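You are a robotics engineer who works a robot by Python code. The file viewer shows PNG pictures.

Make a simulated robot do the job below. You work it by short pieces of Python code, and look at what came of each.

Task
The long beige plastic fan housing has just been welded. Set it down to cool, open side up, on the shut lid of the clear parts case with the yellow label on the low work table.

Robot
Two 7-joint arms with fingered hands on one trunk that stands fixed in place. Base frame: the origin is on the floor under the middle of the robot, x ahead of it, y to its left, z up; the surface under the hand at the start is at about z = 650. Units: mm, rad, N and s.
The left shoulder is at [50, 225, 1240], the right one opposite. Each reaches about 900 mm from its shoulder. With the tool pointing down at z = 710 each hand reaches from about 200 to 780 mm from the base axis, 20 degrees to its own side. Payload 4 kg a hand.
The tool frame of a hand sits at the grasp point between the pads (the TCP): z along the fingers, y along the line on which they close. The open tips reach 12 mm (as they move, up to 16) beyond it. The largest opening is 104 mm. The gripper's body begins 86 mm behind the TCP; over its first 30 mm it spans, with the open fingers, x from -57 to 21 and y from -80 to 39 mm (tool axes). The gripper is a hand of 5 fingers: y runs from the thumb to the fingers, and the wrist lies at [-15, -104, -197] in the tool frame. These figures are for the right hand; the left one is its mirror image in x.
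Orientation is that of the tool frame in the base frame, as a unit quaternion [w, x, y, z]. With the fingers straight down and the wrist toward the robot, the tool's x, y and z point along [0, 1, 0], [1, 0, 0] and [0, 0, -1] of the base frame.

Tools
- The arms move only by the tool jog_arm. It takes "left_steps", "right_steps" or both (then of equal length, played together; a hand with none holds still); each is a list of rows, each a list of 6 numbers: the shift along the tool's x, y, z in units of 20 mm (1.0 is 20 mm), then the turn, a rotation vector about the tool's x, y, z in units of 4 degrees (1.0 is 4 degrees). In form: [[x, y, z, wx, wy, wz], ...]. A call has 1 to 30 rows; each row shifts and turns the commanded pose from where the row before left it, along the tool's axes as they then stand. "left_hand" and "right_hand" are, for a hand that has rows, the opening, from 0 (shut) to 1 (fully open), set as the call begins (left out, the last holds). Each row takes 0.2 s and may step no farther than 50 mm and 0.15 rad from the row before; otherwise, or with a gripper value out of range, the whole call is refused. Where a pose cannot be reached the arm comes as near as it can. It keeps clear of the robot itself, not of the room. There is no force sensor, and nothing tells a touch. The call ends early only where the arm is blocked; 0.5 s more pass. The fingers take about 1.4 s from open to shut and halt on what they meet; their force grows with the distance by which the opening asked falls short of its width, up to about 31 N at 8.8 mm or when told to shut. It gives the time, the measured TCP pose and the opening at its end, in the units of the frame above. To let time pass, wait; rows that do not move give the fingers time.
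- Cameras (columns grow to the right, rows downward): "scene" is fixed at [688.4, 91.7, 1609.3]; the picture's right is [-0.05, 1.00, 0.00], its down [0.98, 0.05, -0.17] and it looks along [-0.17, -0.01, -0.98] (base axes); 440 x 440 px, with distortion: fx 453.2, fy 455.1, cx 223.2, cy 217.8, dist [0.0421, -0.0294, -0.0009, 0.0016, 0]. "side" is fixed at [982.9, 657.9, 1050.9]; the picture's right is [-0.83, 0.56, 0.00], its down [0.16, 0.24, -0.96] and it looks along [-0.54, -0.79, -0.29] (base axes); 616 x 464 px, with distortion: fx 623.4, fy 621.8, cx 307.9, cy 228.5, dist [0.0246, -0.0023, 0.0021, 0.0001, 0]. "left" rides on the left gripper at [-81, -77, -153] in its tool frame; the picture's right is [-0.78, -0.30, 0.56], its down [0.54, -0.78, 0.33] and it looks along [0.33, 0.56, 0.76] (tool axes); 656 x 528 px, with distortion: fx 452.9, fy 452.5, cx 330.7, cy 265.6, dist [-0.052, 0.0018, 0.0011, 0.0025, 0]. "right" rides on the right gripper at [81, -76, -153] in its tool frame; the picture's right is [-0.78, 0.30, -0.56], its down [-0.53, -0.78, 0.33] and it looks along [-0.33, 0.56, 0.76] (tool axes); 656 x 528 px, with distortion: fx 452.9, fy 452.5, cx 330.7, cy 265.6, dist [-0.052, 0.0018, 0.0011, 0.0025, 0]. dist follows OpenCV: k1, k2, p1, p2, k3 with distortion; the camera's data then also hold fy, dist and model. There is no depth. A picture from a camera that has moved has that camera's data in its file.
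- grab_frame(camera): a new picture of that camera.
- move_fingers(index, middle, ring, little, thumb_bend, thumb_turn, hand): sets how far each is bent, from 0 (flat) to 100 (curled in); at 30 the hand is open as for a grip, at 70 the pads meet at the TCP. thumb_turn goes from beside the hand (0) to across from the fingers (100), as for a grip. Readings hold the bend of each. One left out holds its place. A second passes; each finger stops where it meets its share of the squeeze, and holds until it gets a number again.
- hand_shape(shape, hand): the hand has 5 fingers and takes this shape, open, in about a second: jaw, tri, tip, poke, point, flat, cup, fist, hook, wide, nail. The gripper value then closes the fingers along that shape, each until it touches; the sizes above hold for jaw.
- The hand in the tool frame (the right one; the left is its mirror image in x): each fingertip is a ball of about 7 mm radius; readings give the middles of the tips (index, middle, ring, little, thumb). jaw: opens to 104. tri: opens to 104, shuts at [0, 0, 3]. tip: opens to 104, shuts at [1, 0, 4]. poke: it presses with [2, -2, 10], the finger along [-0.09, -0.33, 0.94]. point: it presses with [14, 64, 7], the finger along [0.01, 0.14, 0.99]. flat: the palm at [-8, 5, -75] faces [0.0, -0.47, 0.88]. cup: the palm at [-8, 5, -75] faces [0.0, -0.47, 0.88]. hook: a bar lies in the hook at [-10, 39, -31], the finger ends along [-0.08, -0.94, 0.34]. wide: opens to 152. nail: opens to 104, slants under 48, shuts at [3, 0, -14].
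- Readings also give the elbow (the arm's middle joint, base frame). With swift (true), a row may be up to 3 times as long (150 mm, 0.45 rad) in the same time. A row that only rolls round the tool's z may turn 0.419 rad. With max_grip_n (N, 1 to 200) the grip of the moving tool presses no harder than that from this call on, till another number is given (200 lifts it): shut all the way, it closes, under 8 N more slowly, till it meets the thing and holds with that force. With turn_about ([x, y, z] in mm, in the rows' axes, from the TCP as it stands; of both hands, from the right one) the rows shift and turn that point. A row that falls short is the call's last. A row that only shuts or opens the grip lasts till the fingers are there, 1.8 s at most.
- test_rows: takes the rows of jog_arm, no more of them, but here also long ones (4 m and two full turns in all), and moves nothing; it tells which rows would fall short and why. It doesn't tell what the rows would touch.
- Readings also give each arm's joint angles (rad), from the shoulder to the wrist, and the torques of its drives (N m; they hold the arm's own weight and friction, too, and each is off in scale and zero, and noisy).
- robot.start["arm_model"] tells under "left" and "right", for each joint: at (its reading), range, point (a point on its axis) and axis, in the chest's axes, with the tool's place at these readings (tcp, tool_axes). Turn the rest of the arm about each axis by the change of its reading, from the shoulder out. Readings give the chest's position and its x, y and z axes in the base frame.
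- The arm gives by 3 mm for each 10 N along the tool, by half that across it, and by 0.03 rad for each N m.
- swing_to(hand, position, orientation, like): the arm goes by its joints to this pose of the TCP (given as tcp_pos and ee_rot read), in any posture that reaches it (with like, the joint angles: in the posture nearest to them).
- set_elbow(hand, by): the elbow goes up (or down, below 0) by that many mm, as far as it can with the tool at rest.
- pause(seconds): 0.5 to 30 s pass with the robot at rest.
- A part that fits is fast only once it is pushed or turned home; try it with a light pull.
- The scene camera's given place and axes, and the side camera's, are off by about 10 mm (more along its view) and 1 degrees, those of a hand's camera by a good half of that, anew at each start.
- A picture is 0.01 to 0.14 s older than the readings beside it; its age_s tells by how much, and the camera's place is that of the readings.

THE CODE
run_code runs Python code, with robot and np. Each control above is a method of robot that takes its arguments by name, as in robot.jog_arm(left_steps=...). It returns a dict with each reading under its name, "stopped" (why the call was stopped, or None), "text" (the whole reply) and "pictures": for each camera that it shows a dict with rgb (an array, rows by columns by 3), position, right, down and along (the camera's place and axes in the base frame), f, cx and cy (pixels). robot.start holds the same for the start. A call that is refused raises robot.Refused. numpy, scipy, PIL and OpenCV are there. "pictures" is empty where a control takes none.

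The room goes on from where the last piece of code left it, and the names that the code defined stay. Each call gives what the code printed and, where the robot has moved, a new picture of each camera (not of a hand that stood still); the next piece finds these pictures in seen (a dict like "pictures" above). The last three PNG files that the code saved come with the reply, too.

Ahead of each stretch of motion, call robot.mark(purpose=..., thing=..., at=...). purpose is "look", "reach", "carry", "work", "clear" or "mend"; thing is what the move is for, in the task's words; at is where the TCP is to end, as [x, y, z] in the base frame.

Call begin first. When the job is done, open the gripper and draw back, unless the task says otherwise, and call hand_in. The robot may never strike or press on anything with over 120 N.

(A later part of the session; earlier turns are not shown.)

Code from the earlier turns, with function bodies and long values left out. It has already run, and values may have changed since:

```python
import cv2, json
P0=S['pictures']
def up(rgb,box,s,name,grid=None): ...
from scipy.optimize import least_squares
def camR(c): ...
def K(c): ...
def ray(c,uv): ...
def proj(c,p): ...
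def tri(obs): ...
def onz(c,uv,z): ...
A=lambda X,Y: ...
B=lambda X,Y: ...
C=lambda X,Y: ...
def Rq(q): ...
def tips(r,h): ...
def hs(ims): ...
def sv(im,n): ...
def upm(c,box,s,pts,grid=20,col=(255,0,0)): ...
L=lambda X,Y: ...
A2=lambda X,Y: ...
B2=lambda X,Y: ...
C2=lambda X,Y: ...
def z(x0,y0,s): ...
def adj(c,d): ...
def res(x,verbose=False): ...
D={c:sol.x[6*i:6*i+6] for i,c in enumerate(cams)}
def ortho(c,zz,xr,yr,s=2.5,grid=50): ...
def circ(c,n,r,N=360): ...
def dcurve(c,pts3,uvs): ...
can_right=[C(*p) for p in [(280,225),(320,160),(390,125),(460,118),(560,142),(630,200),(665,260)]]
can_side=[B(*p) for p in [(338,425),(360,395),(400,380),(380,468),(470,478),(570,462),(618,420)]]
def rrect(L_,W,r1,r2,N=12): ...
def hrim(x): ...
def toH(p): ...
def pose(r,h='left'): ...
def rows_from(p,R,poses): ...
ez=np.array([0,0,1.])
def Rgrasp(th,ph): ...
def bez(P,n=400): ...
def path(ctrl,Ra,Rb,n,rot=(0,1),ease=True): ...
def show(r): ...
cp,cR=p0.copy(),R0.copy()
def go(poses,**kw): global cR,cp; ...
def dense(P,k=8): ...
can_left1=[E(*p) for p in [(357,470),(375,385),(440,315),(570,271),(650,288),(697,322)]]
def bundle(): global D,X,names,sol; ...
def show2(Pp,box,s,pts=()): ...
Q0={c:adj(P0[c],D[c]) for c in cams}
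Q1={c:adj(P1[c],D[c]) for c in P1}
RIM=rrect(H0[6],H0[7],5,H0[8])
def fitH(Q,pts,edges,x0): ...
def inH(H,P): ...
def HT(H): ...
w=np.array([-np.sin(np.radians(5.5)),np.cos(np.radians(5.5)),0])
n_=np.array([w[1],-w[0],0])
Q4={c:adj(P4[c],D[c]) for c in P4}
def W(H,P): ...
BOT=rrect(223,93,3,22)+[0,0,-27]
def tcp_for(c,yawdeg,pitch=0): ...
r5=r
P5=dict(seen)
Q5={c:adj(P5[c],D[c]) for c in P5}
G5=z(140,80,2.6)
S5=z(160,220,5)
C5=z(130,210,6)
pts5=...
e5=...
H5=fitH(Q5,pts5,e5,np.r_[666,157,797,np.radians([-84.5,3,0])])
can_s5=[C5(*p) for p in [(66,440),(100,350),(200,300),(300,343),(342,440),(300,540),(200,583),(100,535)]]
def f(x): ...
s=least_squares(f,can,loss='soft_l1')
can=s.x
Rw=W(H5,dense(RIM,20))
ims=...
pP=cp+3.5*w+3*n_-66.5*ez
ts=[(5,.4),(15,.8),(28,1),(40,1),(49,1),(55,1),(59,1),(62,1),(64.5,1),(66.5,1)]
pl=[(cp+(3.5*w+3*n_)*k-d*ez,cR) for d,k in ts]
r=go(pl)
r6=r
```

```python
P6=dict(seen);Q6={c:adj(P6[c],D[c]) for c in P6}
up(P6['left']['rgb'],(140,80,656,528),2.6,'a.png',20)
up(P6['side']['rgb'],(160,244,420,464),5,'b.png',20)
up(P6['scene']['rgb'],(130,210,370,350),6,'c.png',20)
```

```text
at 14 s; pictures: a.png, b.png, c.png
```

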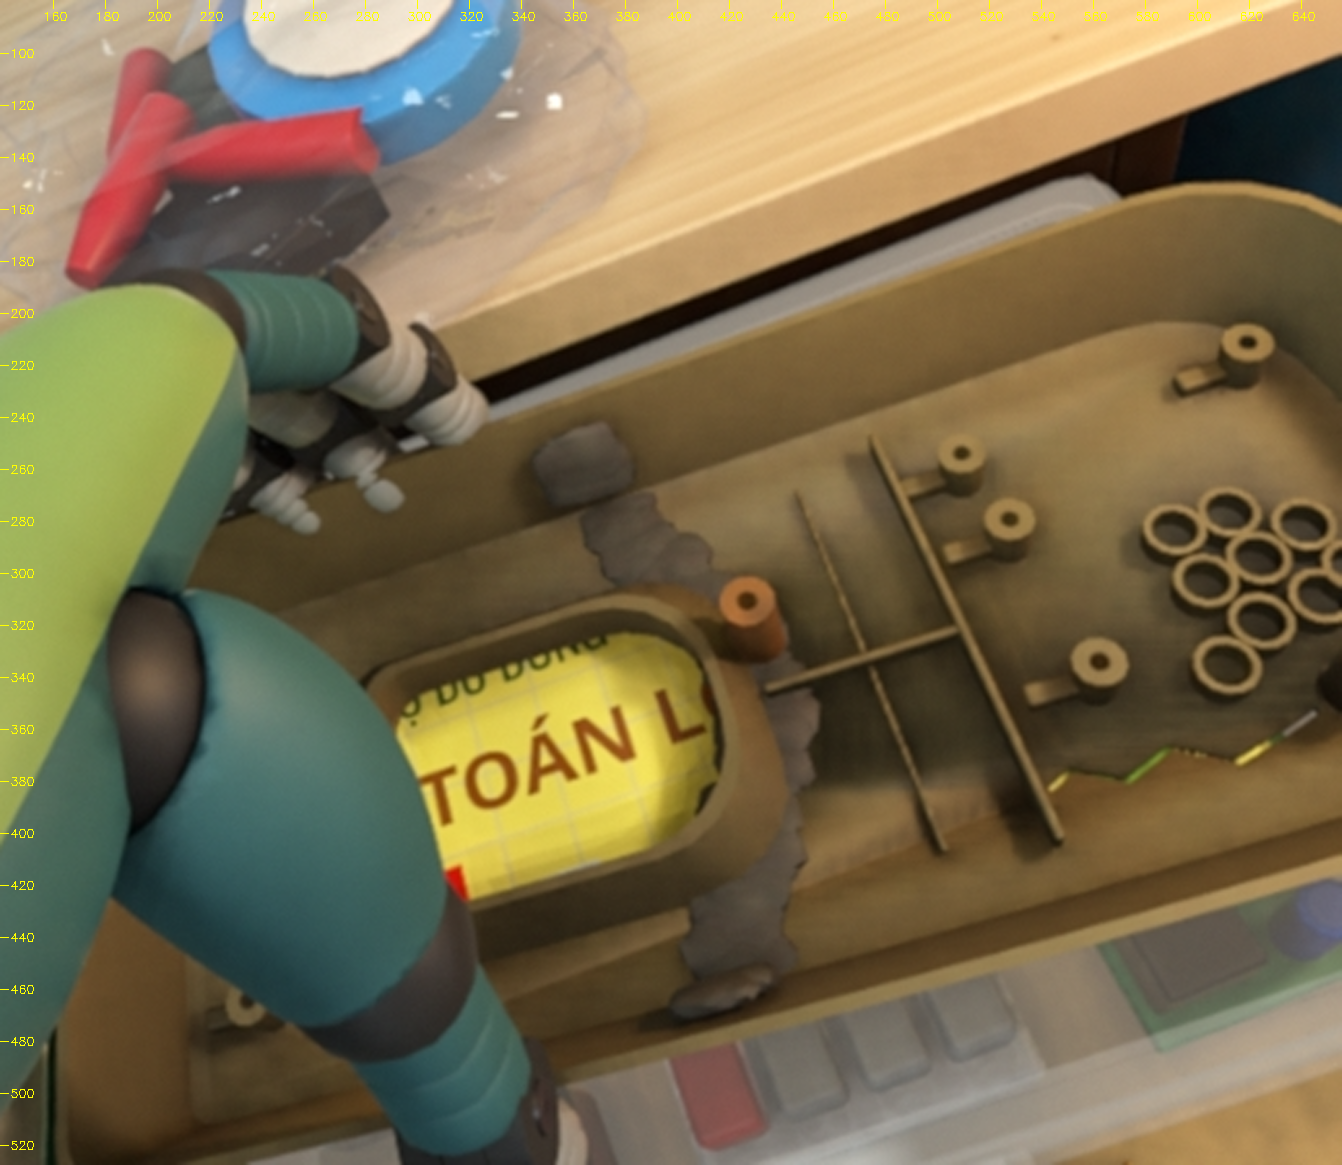

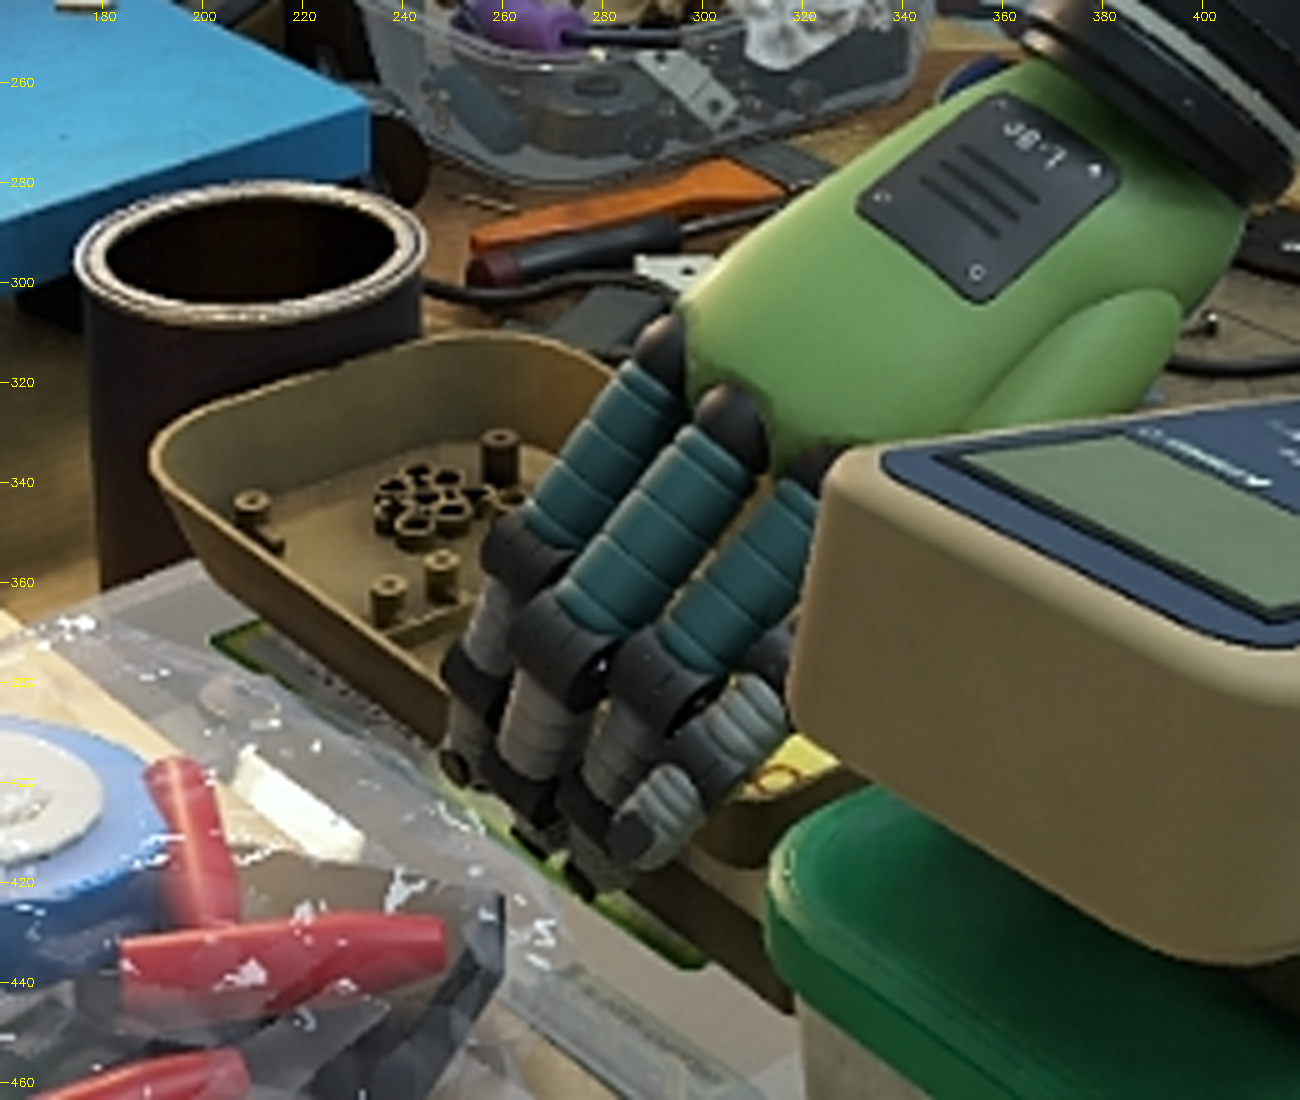

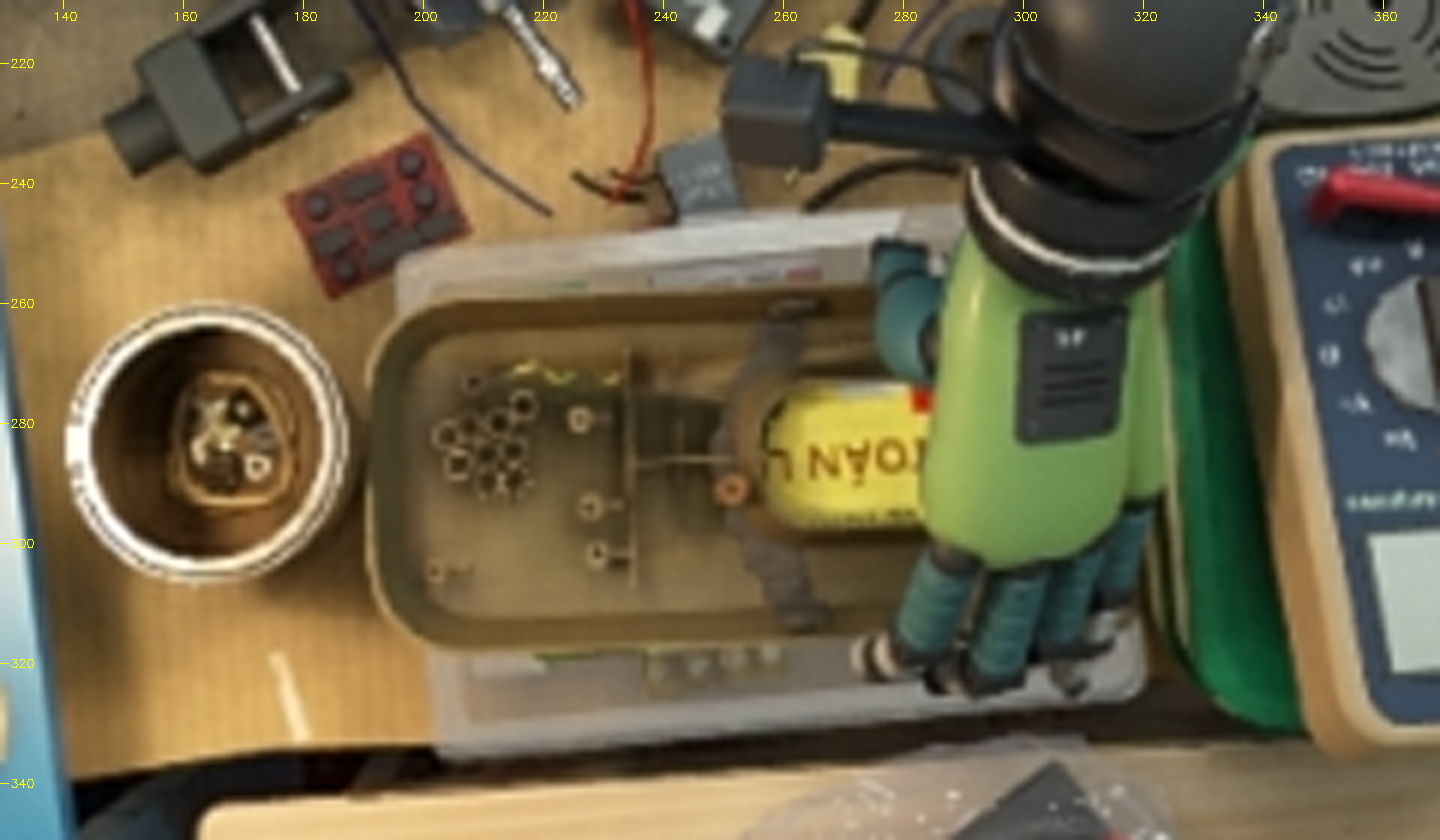

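```python
S6=z(160,244,5)
pts6=[('left',k,G5(*uv)) for k,uv in dict(orange=(747,601),b3=(962,453),b4=(1010,519),b5=(1100,661),b6=(1248,342),rib=(957,631),rib2=(768,689),rib3=(1058,837),rib4=(873,440),bossA=(246,1001)).items()]
pts6+=[('scene',k,C5(*uv)) for k,uv in dict(orange=(732,489),b3=(597,555),b4=(590,507),b5=(580,418),b6=(436,571),brown=(472,381)).items()]+[('side',k,S6(*uv)) for k,uv in dict(b6=(253,499),b3=(389,583),b4=(441,559),brown=(500,438)).items()]
e6={'left':[G5(*p) for p in [(560,400),(850,299),(1120,200),(1230,181),(1330,874),(950,978),(620,1070),(56,1100)]],
'side':[S6(*p) for p in [(149,460),(200,408),(400,343),(500,332),(400,662),(250,553)]],
'scene':[C5(*p) for p in [(366,420),(366,540),(440,304),(600,293),(850,283),(450,651),(700,643),(830,637)]]}
H6=fitH(Q6,pts6,e6,np.r_[668,160,733,np.radians([-84.5,0,0])])
print(np.round(inH(H6,tips(r6,'left')),1))
Rw=W(H6,dense(RIM,20));print('gap to can',np.linalg.norm(Rw[:,:2]-can[:2],axis=1).min()-can[3],'w range',(Rw@w).min(),(Rw@w).max())
print('bottom z',W(H6,BOT)[:,2].min(),W(H6,BOT)[:,2].max())
```

```text
pose [669.2 161.8 734.3] [-84.61  -0.46   0.12] res [ 0.   0.1 -0.   0.3  0.  -0.   0.4  0.3 -0.1  0.1  0.2  0.4  0.1  0.6
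  1.3  0.4 -0.3  0.3 -0.6  0.3  1.7  0.6  1.   1.   0.4  1.8  0.1  2.
  0.1  1.4  1.4  1.1 -2.3  1.4 -0.7  1.  -2.   3.2 -0.4 -0.   1.1  1.3
  0.4  0.5  0.7  0.2  1.6  0.7  0.6  1.3  0.7  1.6  2.1  2.3  1.   1.4
  1.1  0.6  0.3  1.   1.4  1.7]
[[-33.8  63.8  -3.7]
 [-52.2  61.8 -10.7]
 [-68.9  62.3  -9.2]
 [-93.4  71.2  10.7]
 [-47.1 -58.7 -11.1]]
gap to can 7.205327509975788 w range -23.99543645003777 217.83387801513396
bottom z 706.3139511637957 708.2414929015532
at 14 s; pictures: none, as the robot has not moved
```

```python
pE=np.array([600,190,900.])
robot.mark(purpose='clear',thing='long beige plastic fan housing',at=[float(a) for a in pE])
r=robot.move_fingers(index=22,middle=22,ring=22,hand='left');show(r);r7=r
print(np.round(inH(H6,tips(r7,'left')),1));print(np.round(tips(r7,'left')))
```

```text
stopped None
clock 15.5
left_tcp_pos [673.4, 198.0, 723.8]
left_ee_rot [0.132, 0.628, 0.763, -0.078]
left_opening 118.6
left_bend [27.0, 25.0, 24.0, 13.0, 5.0, 100.0]
left_fingertips [[-7.6, 64.5, -0.3], [10.8, 67.7, 1.3], [28.5, 67.4, -3.0], [44.7, 70.2, -29.0], [19.9, -64.2, -5.3]]
left_joint angles [0.682, 0.492, -0.972, 1.1, 0.483, -0.613, 0.995]
left_joint torques [17.54, 3.71, 5.21, 4.87, -0.33, 0.73, 0.07]
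left_elbow [256.2, 373.7, 1004.4]
[[-35.4  72.3  -4.8]
 [-52.8  74.  -11.5]
 [-70.9  71.8 -12.6]
 [-94.   71.2   7.6]
 [-49.4 -58.4 -13.9]]
[[738. 204. 729.]
 [738. 221. 722.]
 [734. 239. 721.]
 [731. 262. 741.]
 [606. 205. 720.]]
at 15 s; pictures: scene, left, side
```

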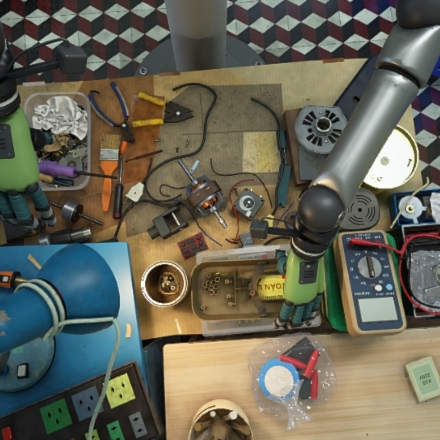

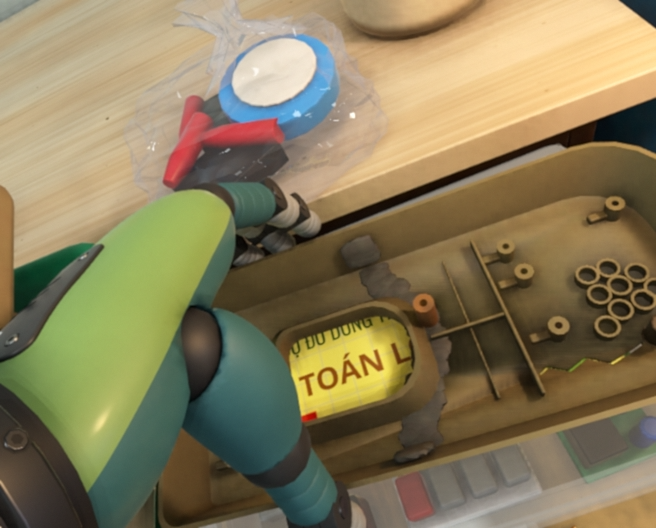

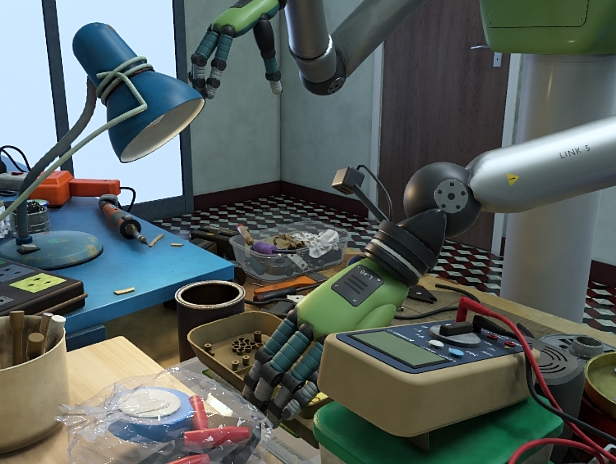

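```python
a0=cp-3*n_+1*ez
pl=[(cp-1.5*n_,cR),(cp-2.5*n_+.3*ez,cR),(a0,cR)]+path([a0,a0+70*ez-3*w,a0+130*ez-15*w,pE],cR,cR,10)
print(np.round([p for p,_ in pl]))
t=robot.test_rows(left_steps=rows_from(cp,cR,pl))['text'];print(t)
assert 'every row is in reach' in t
robot.mark(purpose='clear',thing='long beige plastic fan housing',at=[float(a) for a in pE])
r=go(pl,left_hand=0.9);show(r);r8=r
```

```text
[[670. 198. 724.]
 [669. 198. 725.]
 [668. 198. 725.]
 [668. 198. 734.]
 [668. 197. 749.]
 [668. 195. 771.]
 [666. 193. 796.]
 [660. 190. 824.]
 [649. 189. 849.]
 [635. 188. 871.]
 [619. 188. 886.]
 [607. 189. 895.]
 [600. 190. 900.]]
every row is in reach
left fingertips at the last pose, as now bent (base frame): [[666.0, 196.0, 906.0], [666.0, 213.0, 899.0], [662.0, 231.0, 898.0], [659.0, 253.0, 918.0], [533.0, 196.0, 896.0]]
stopped None
clock 18.5
left_tcp_pos [600.7, 189.6, 901.9]
left_ee_rot [0.133, 0.627, 0.763, -0.077]
left_opening 136.6
left_bend [21.0, 21.0, 19.0, 10.0, 0.0, 100.0]
left_fingertips [[-5.6, 75.7, -6.9], [11.3, 74.4, -6.6], [27.9, 75.7, -10.6], [43.0, 70.8, -29.6], [0.3, -75.6, -7.7]]
left_joint angles [0.71, 0.775, -0.89, 1.799, 0.545, -1.093, 1.171]
left_joint torques [15.41, 4.65, 6.74, 3.84, -0.49, 0.64, 0.01]
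left_elbow [230.0, 458.6, 1051.1]
at 19 s; pictures: scene, left, side
```

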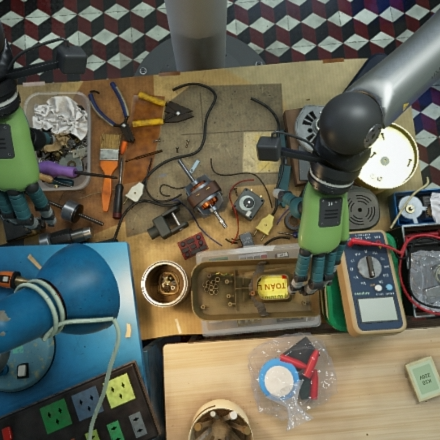

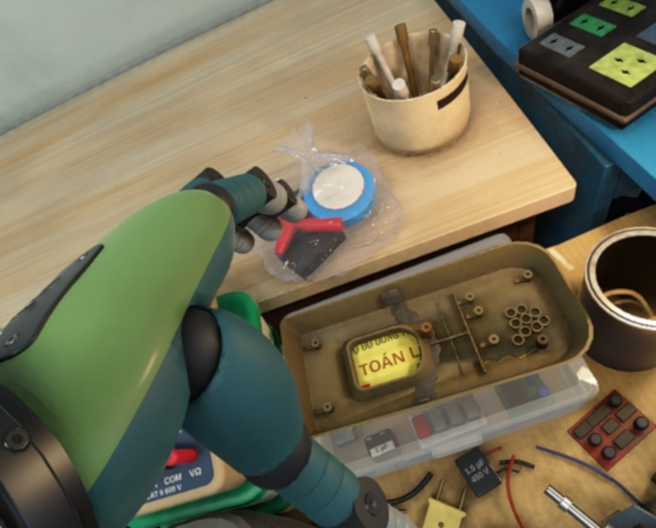

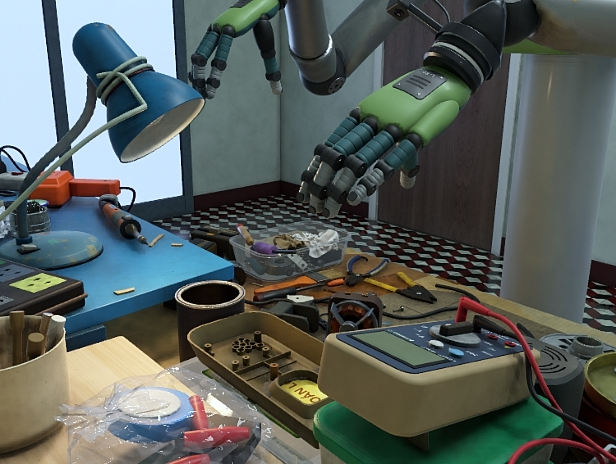

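```python
P8=dict(seen);Q8={c:adj(P8[c],D[c]) for c in P8}
def dif(a,b): return np.clip(np.abs(cv2.GaussianBlur(a,(3,3),0).astype(int)-cv2.GaussianBlur(b,(3,3),0))*3,0,255).astype('u1')
sv(hs([cv2.resize(dif(P0['scene']['rgb'],P8['scene']['rgb']),None,fx=1.5,fy=1.5),cv2.resize(dif(P0['side']['rgb'],P8['side']['rgb']),None,fx=1.4,fy=1.4)]),'a.png')
sv(upm(Q8['left'],(200,200,656,500),3,dense(W(H6,RIM))),'b.png')
sv(hs([upm(Q8['side'],(160,270,360,464),4,dense(W(H6,RIM))),upm(Q8['scene'],(170,220,345,350),4,dense(W(H6,RIM)))]),'c.png')
```

```text
at 19 s; pictures: a.png, b.png, c.png
```

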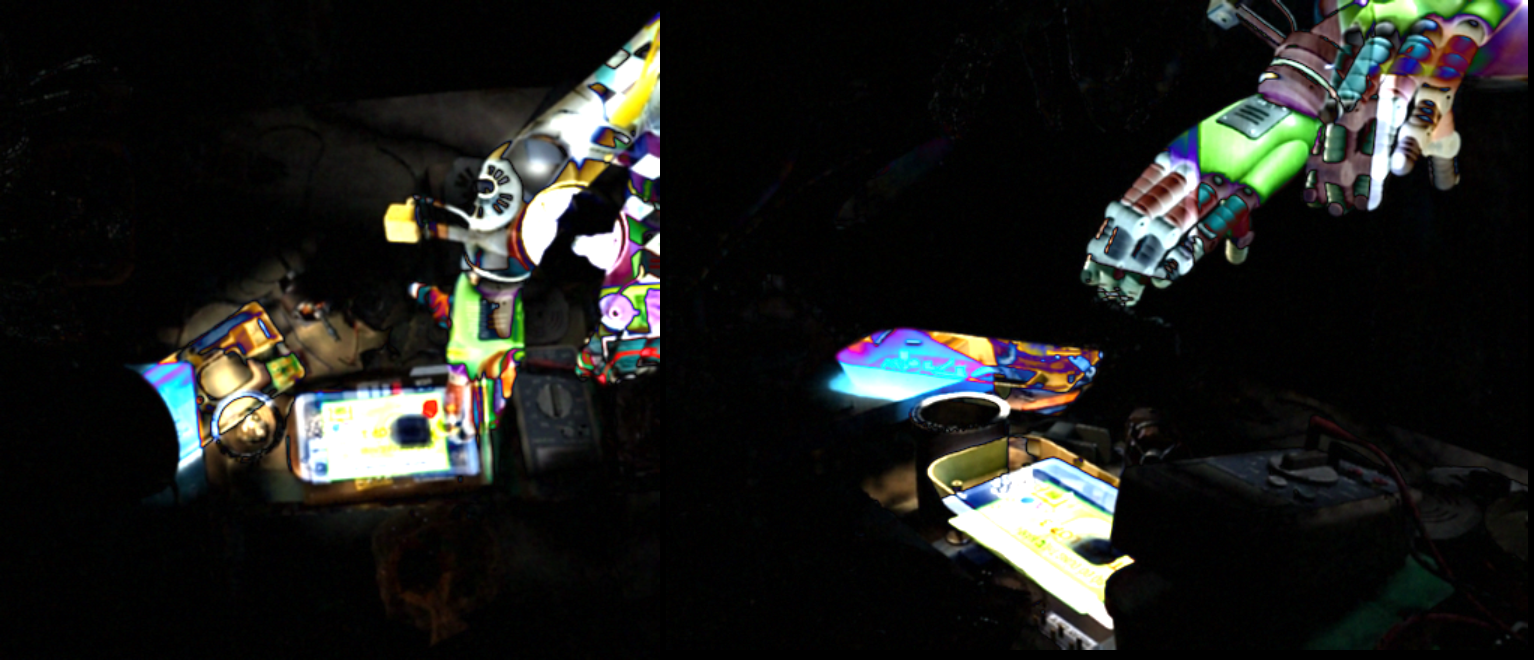

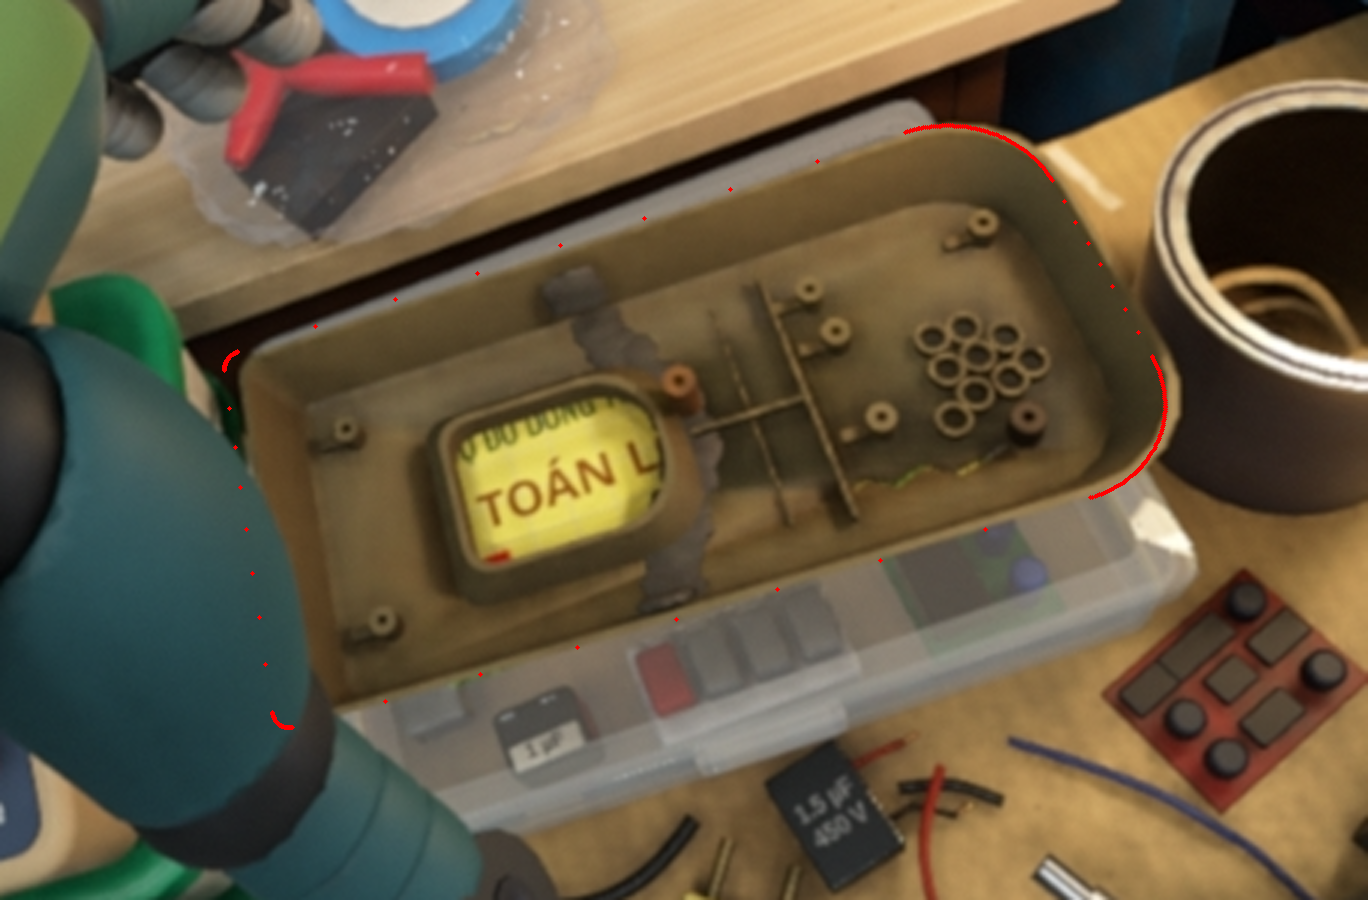

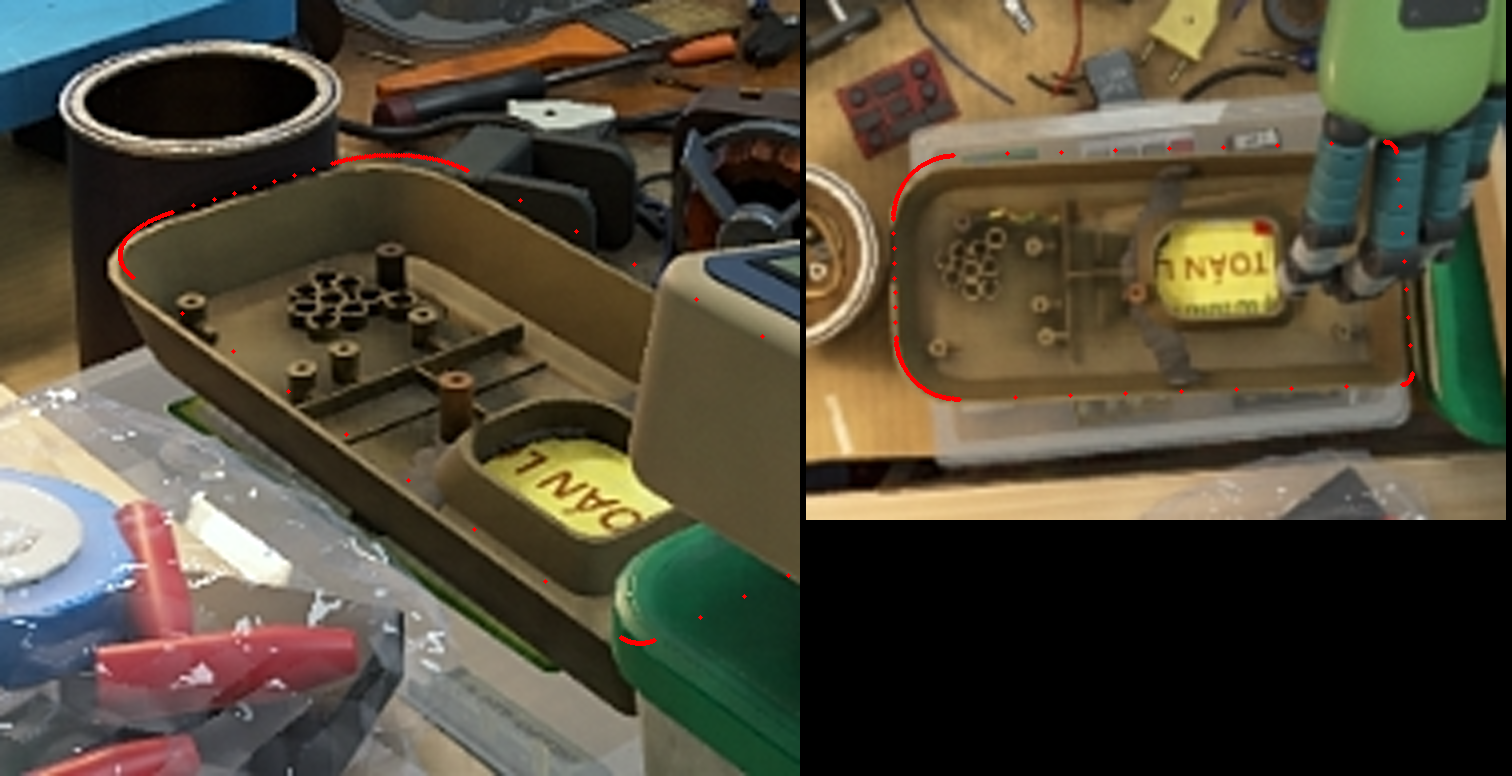

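Request:
hand_in()

```text
Handed in.
```

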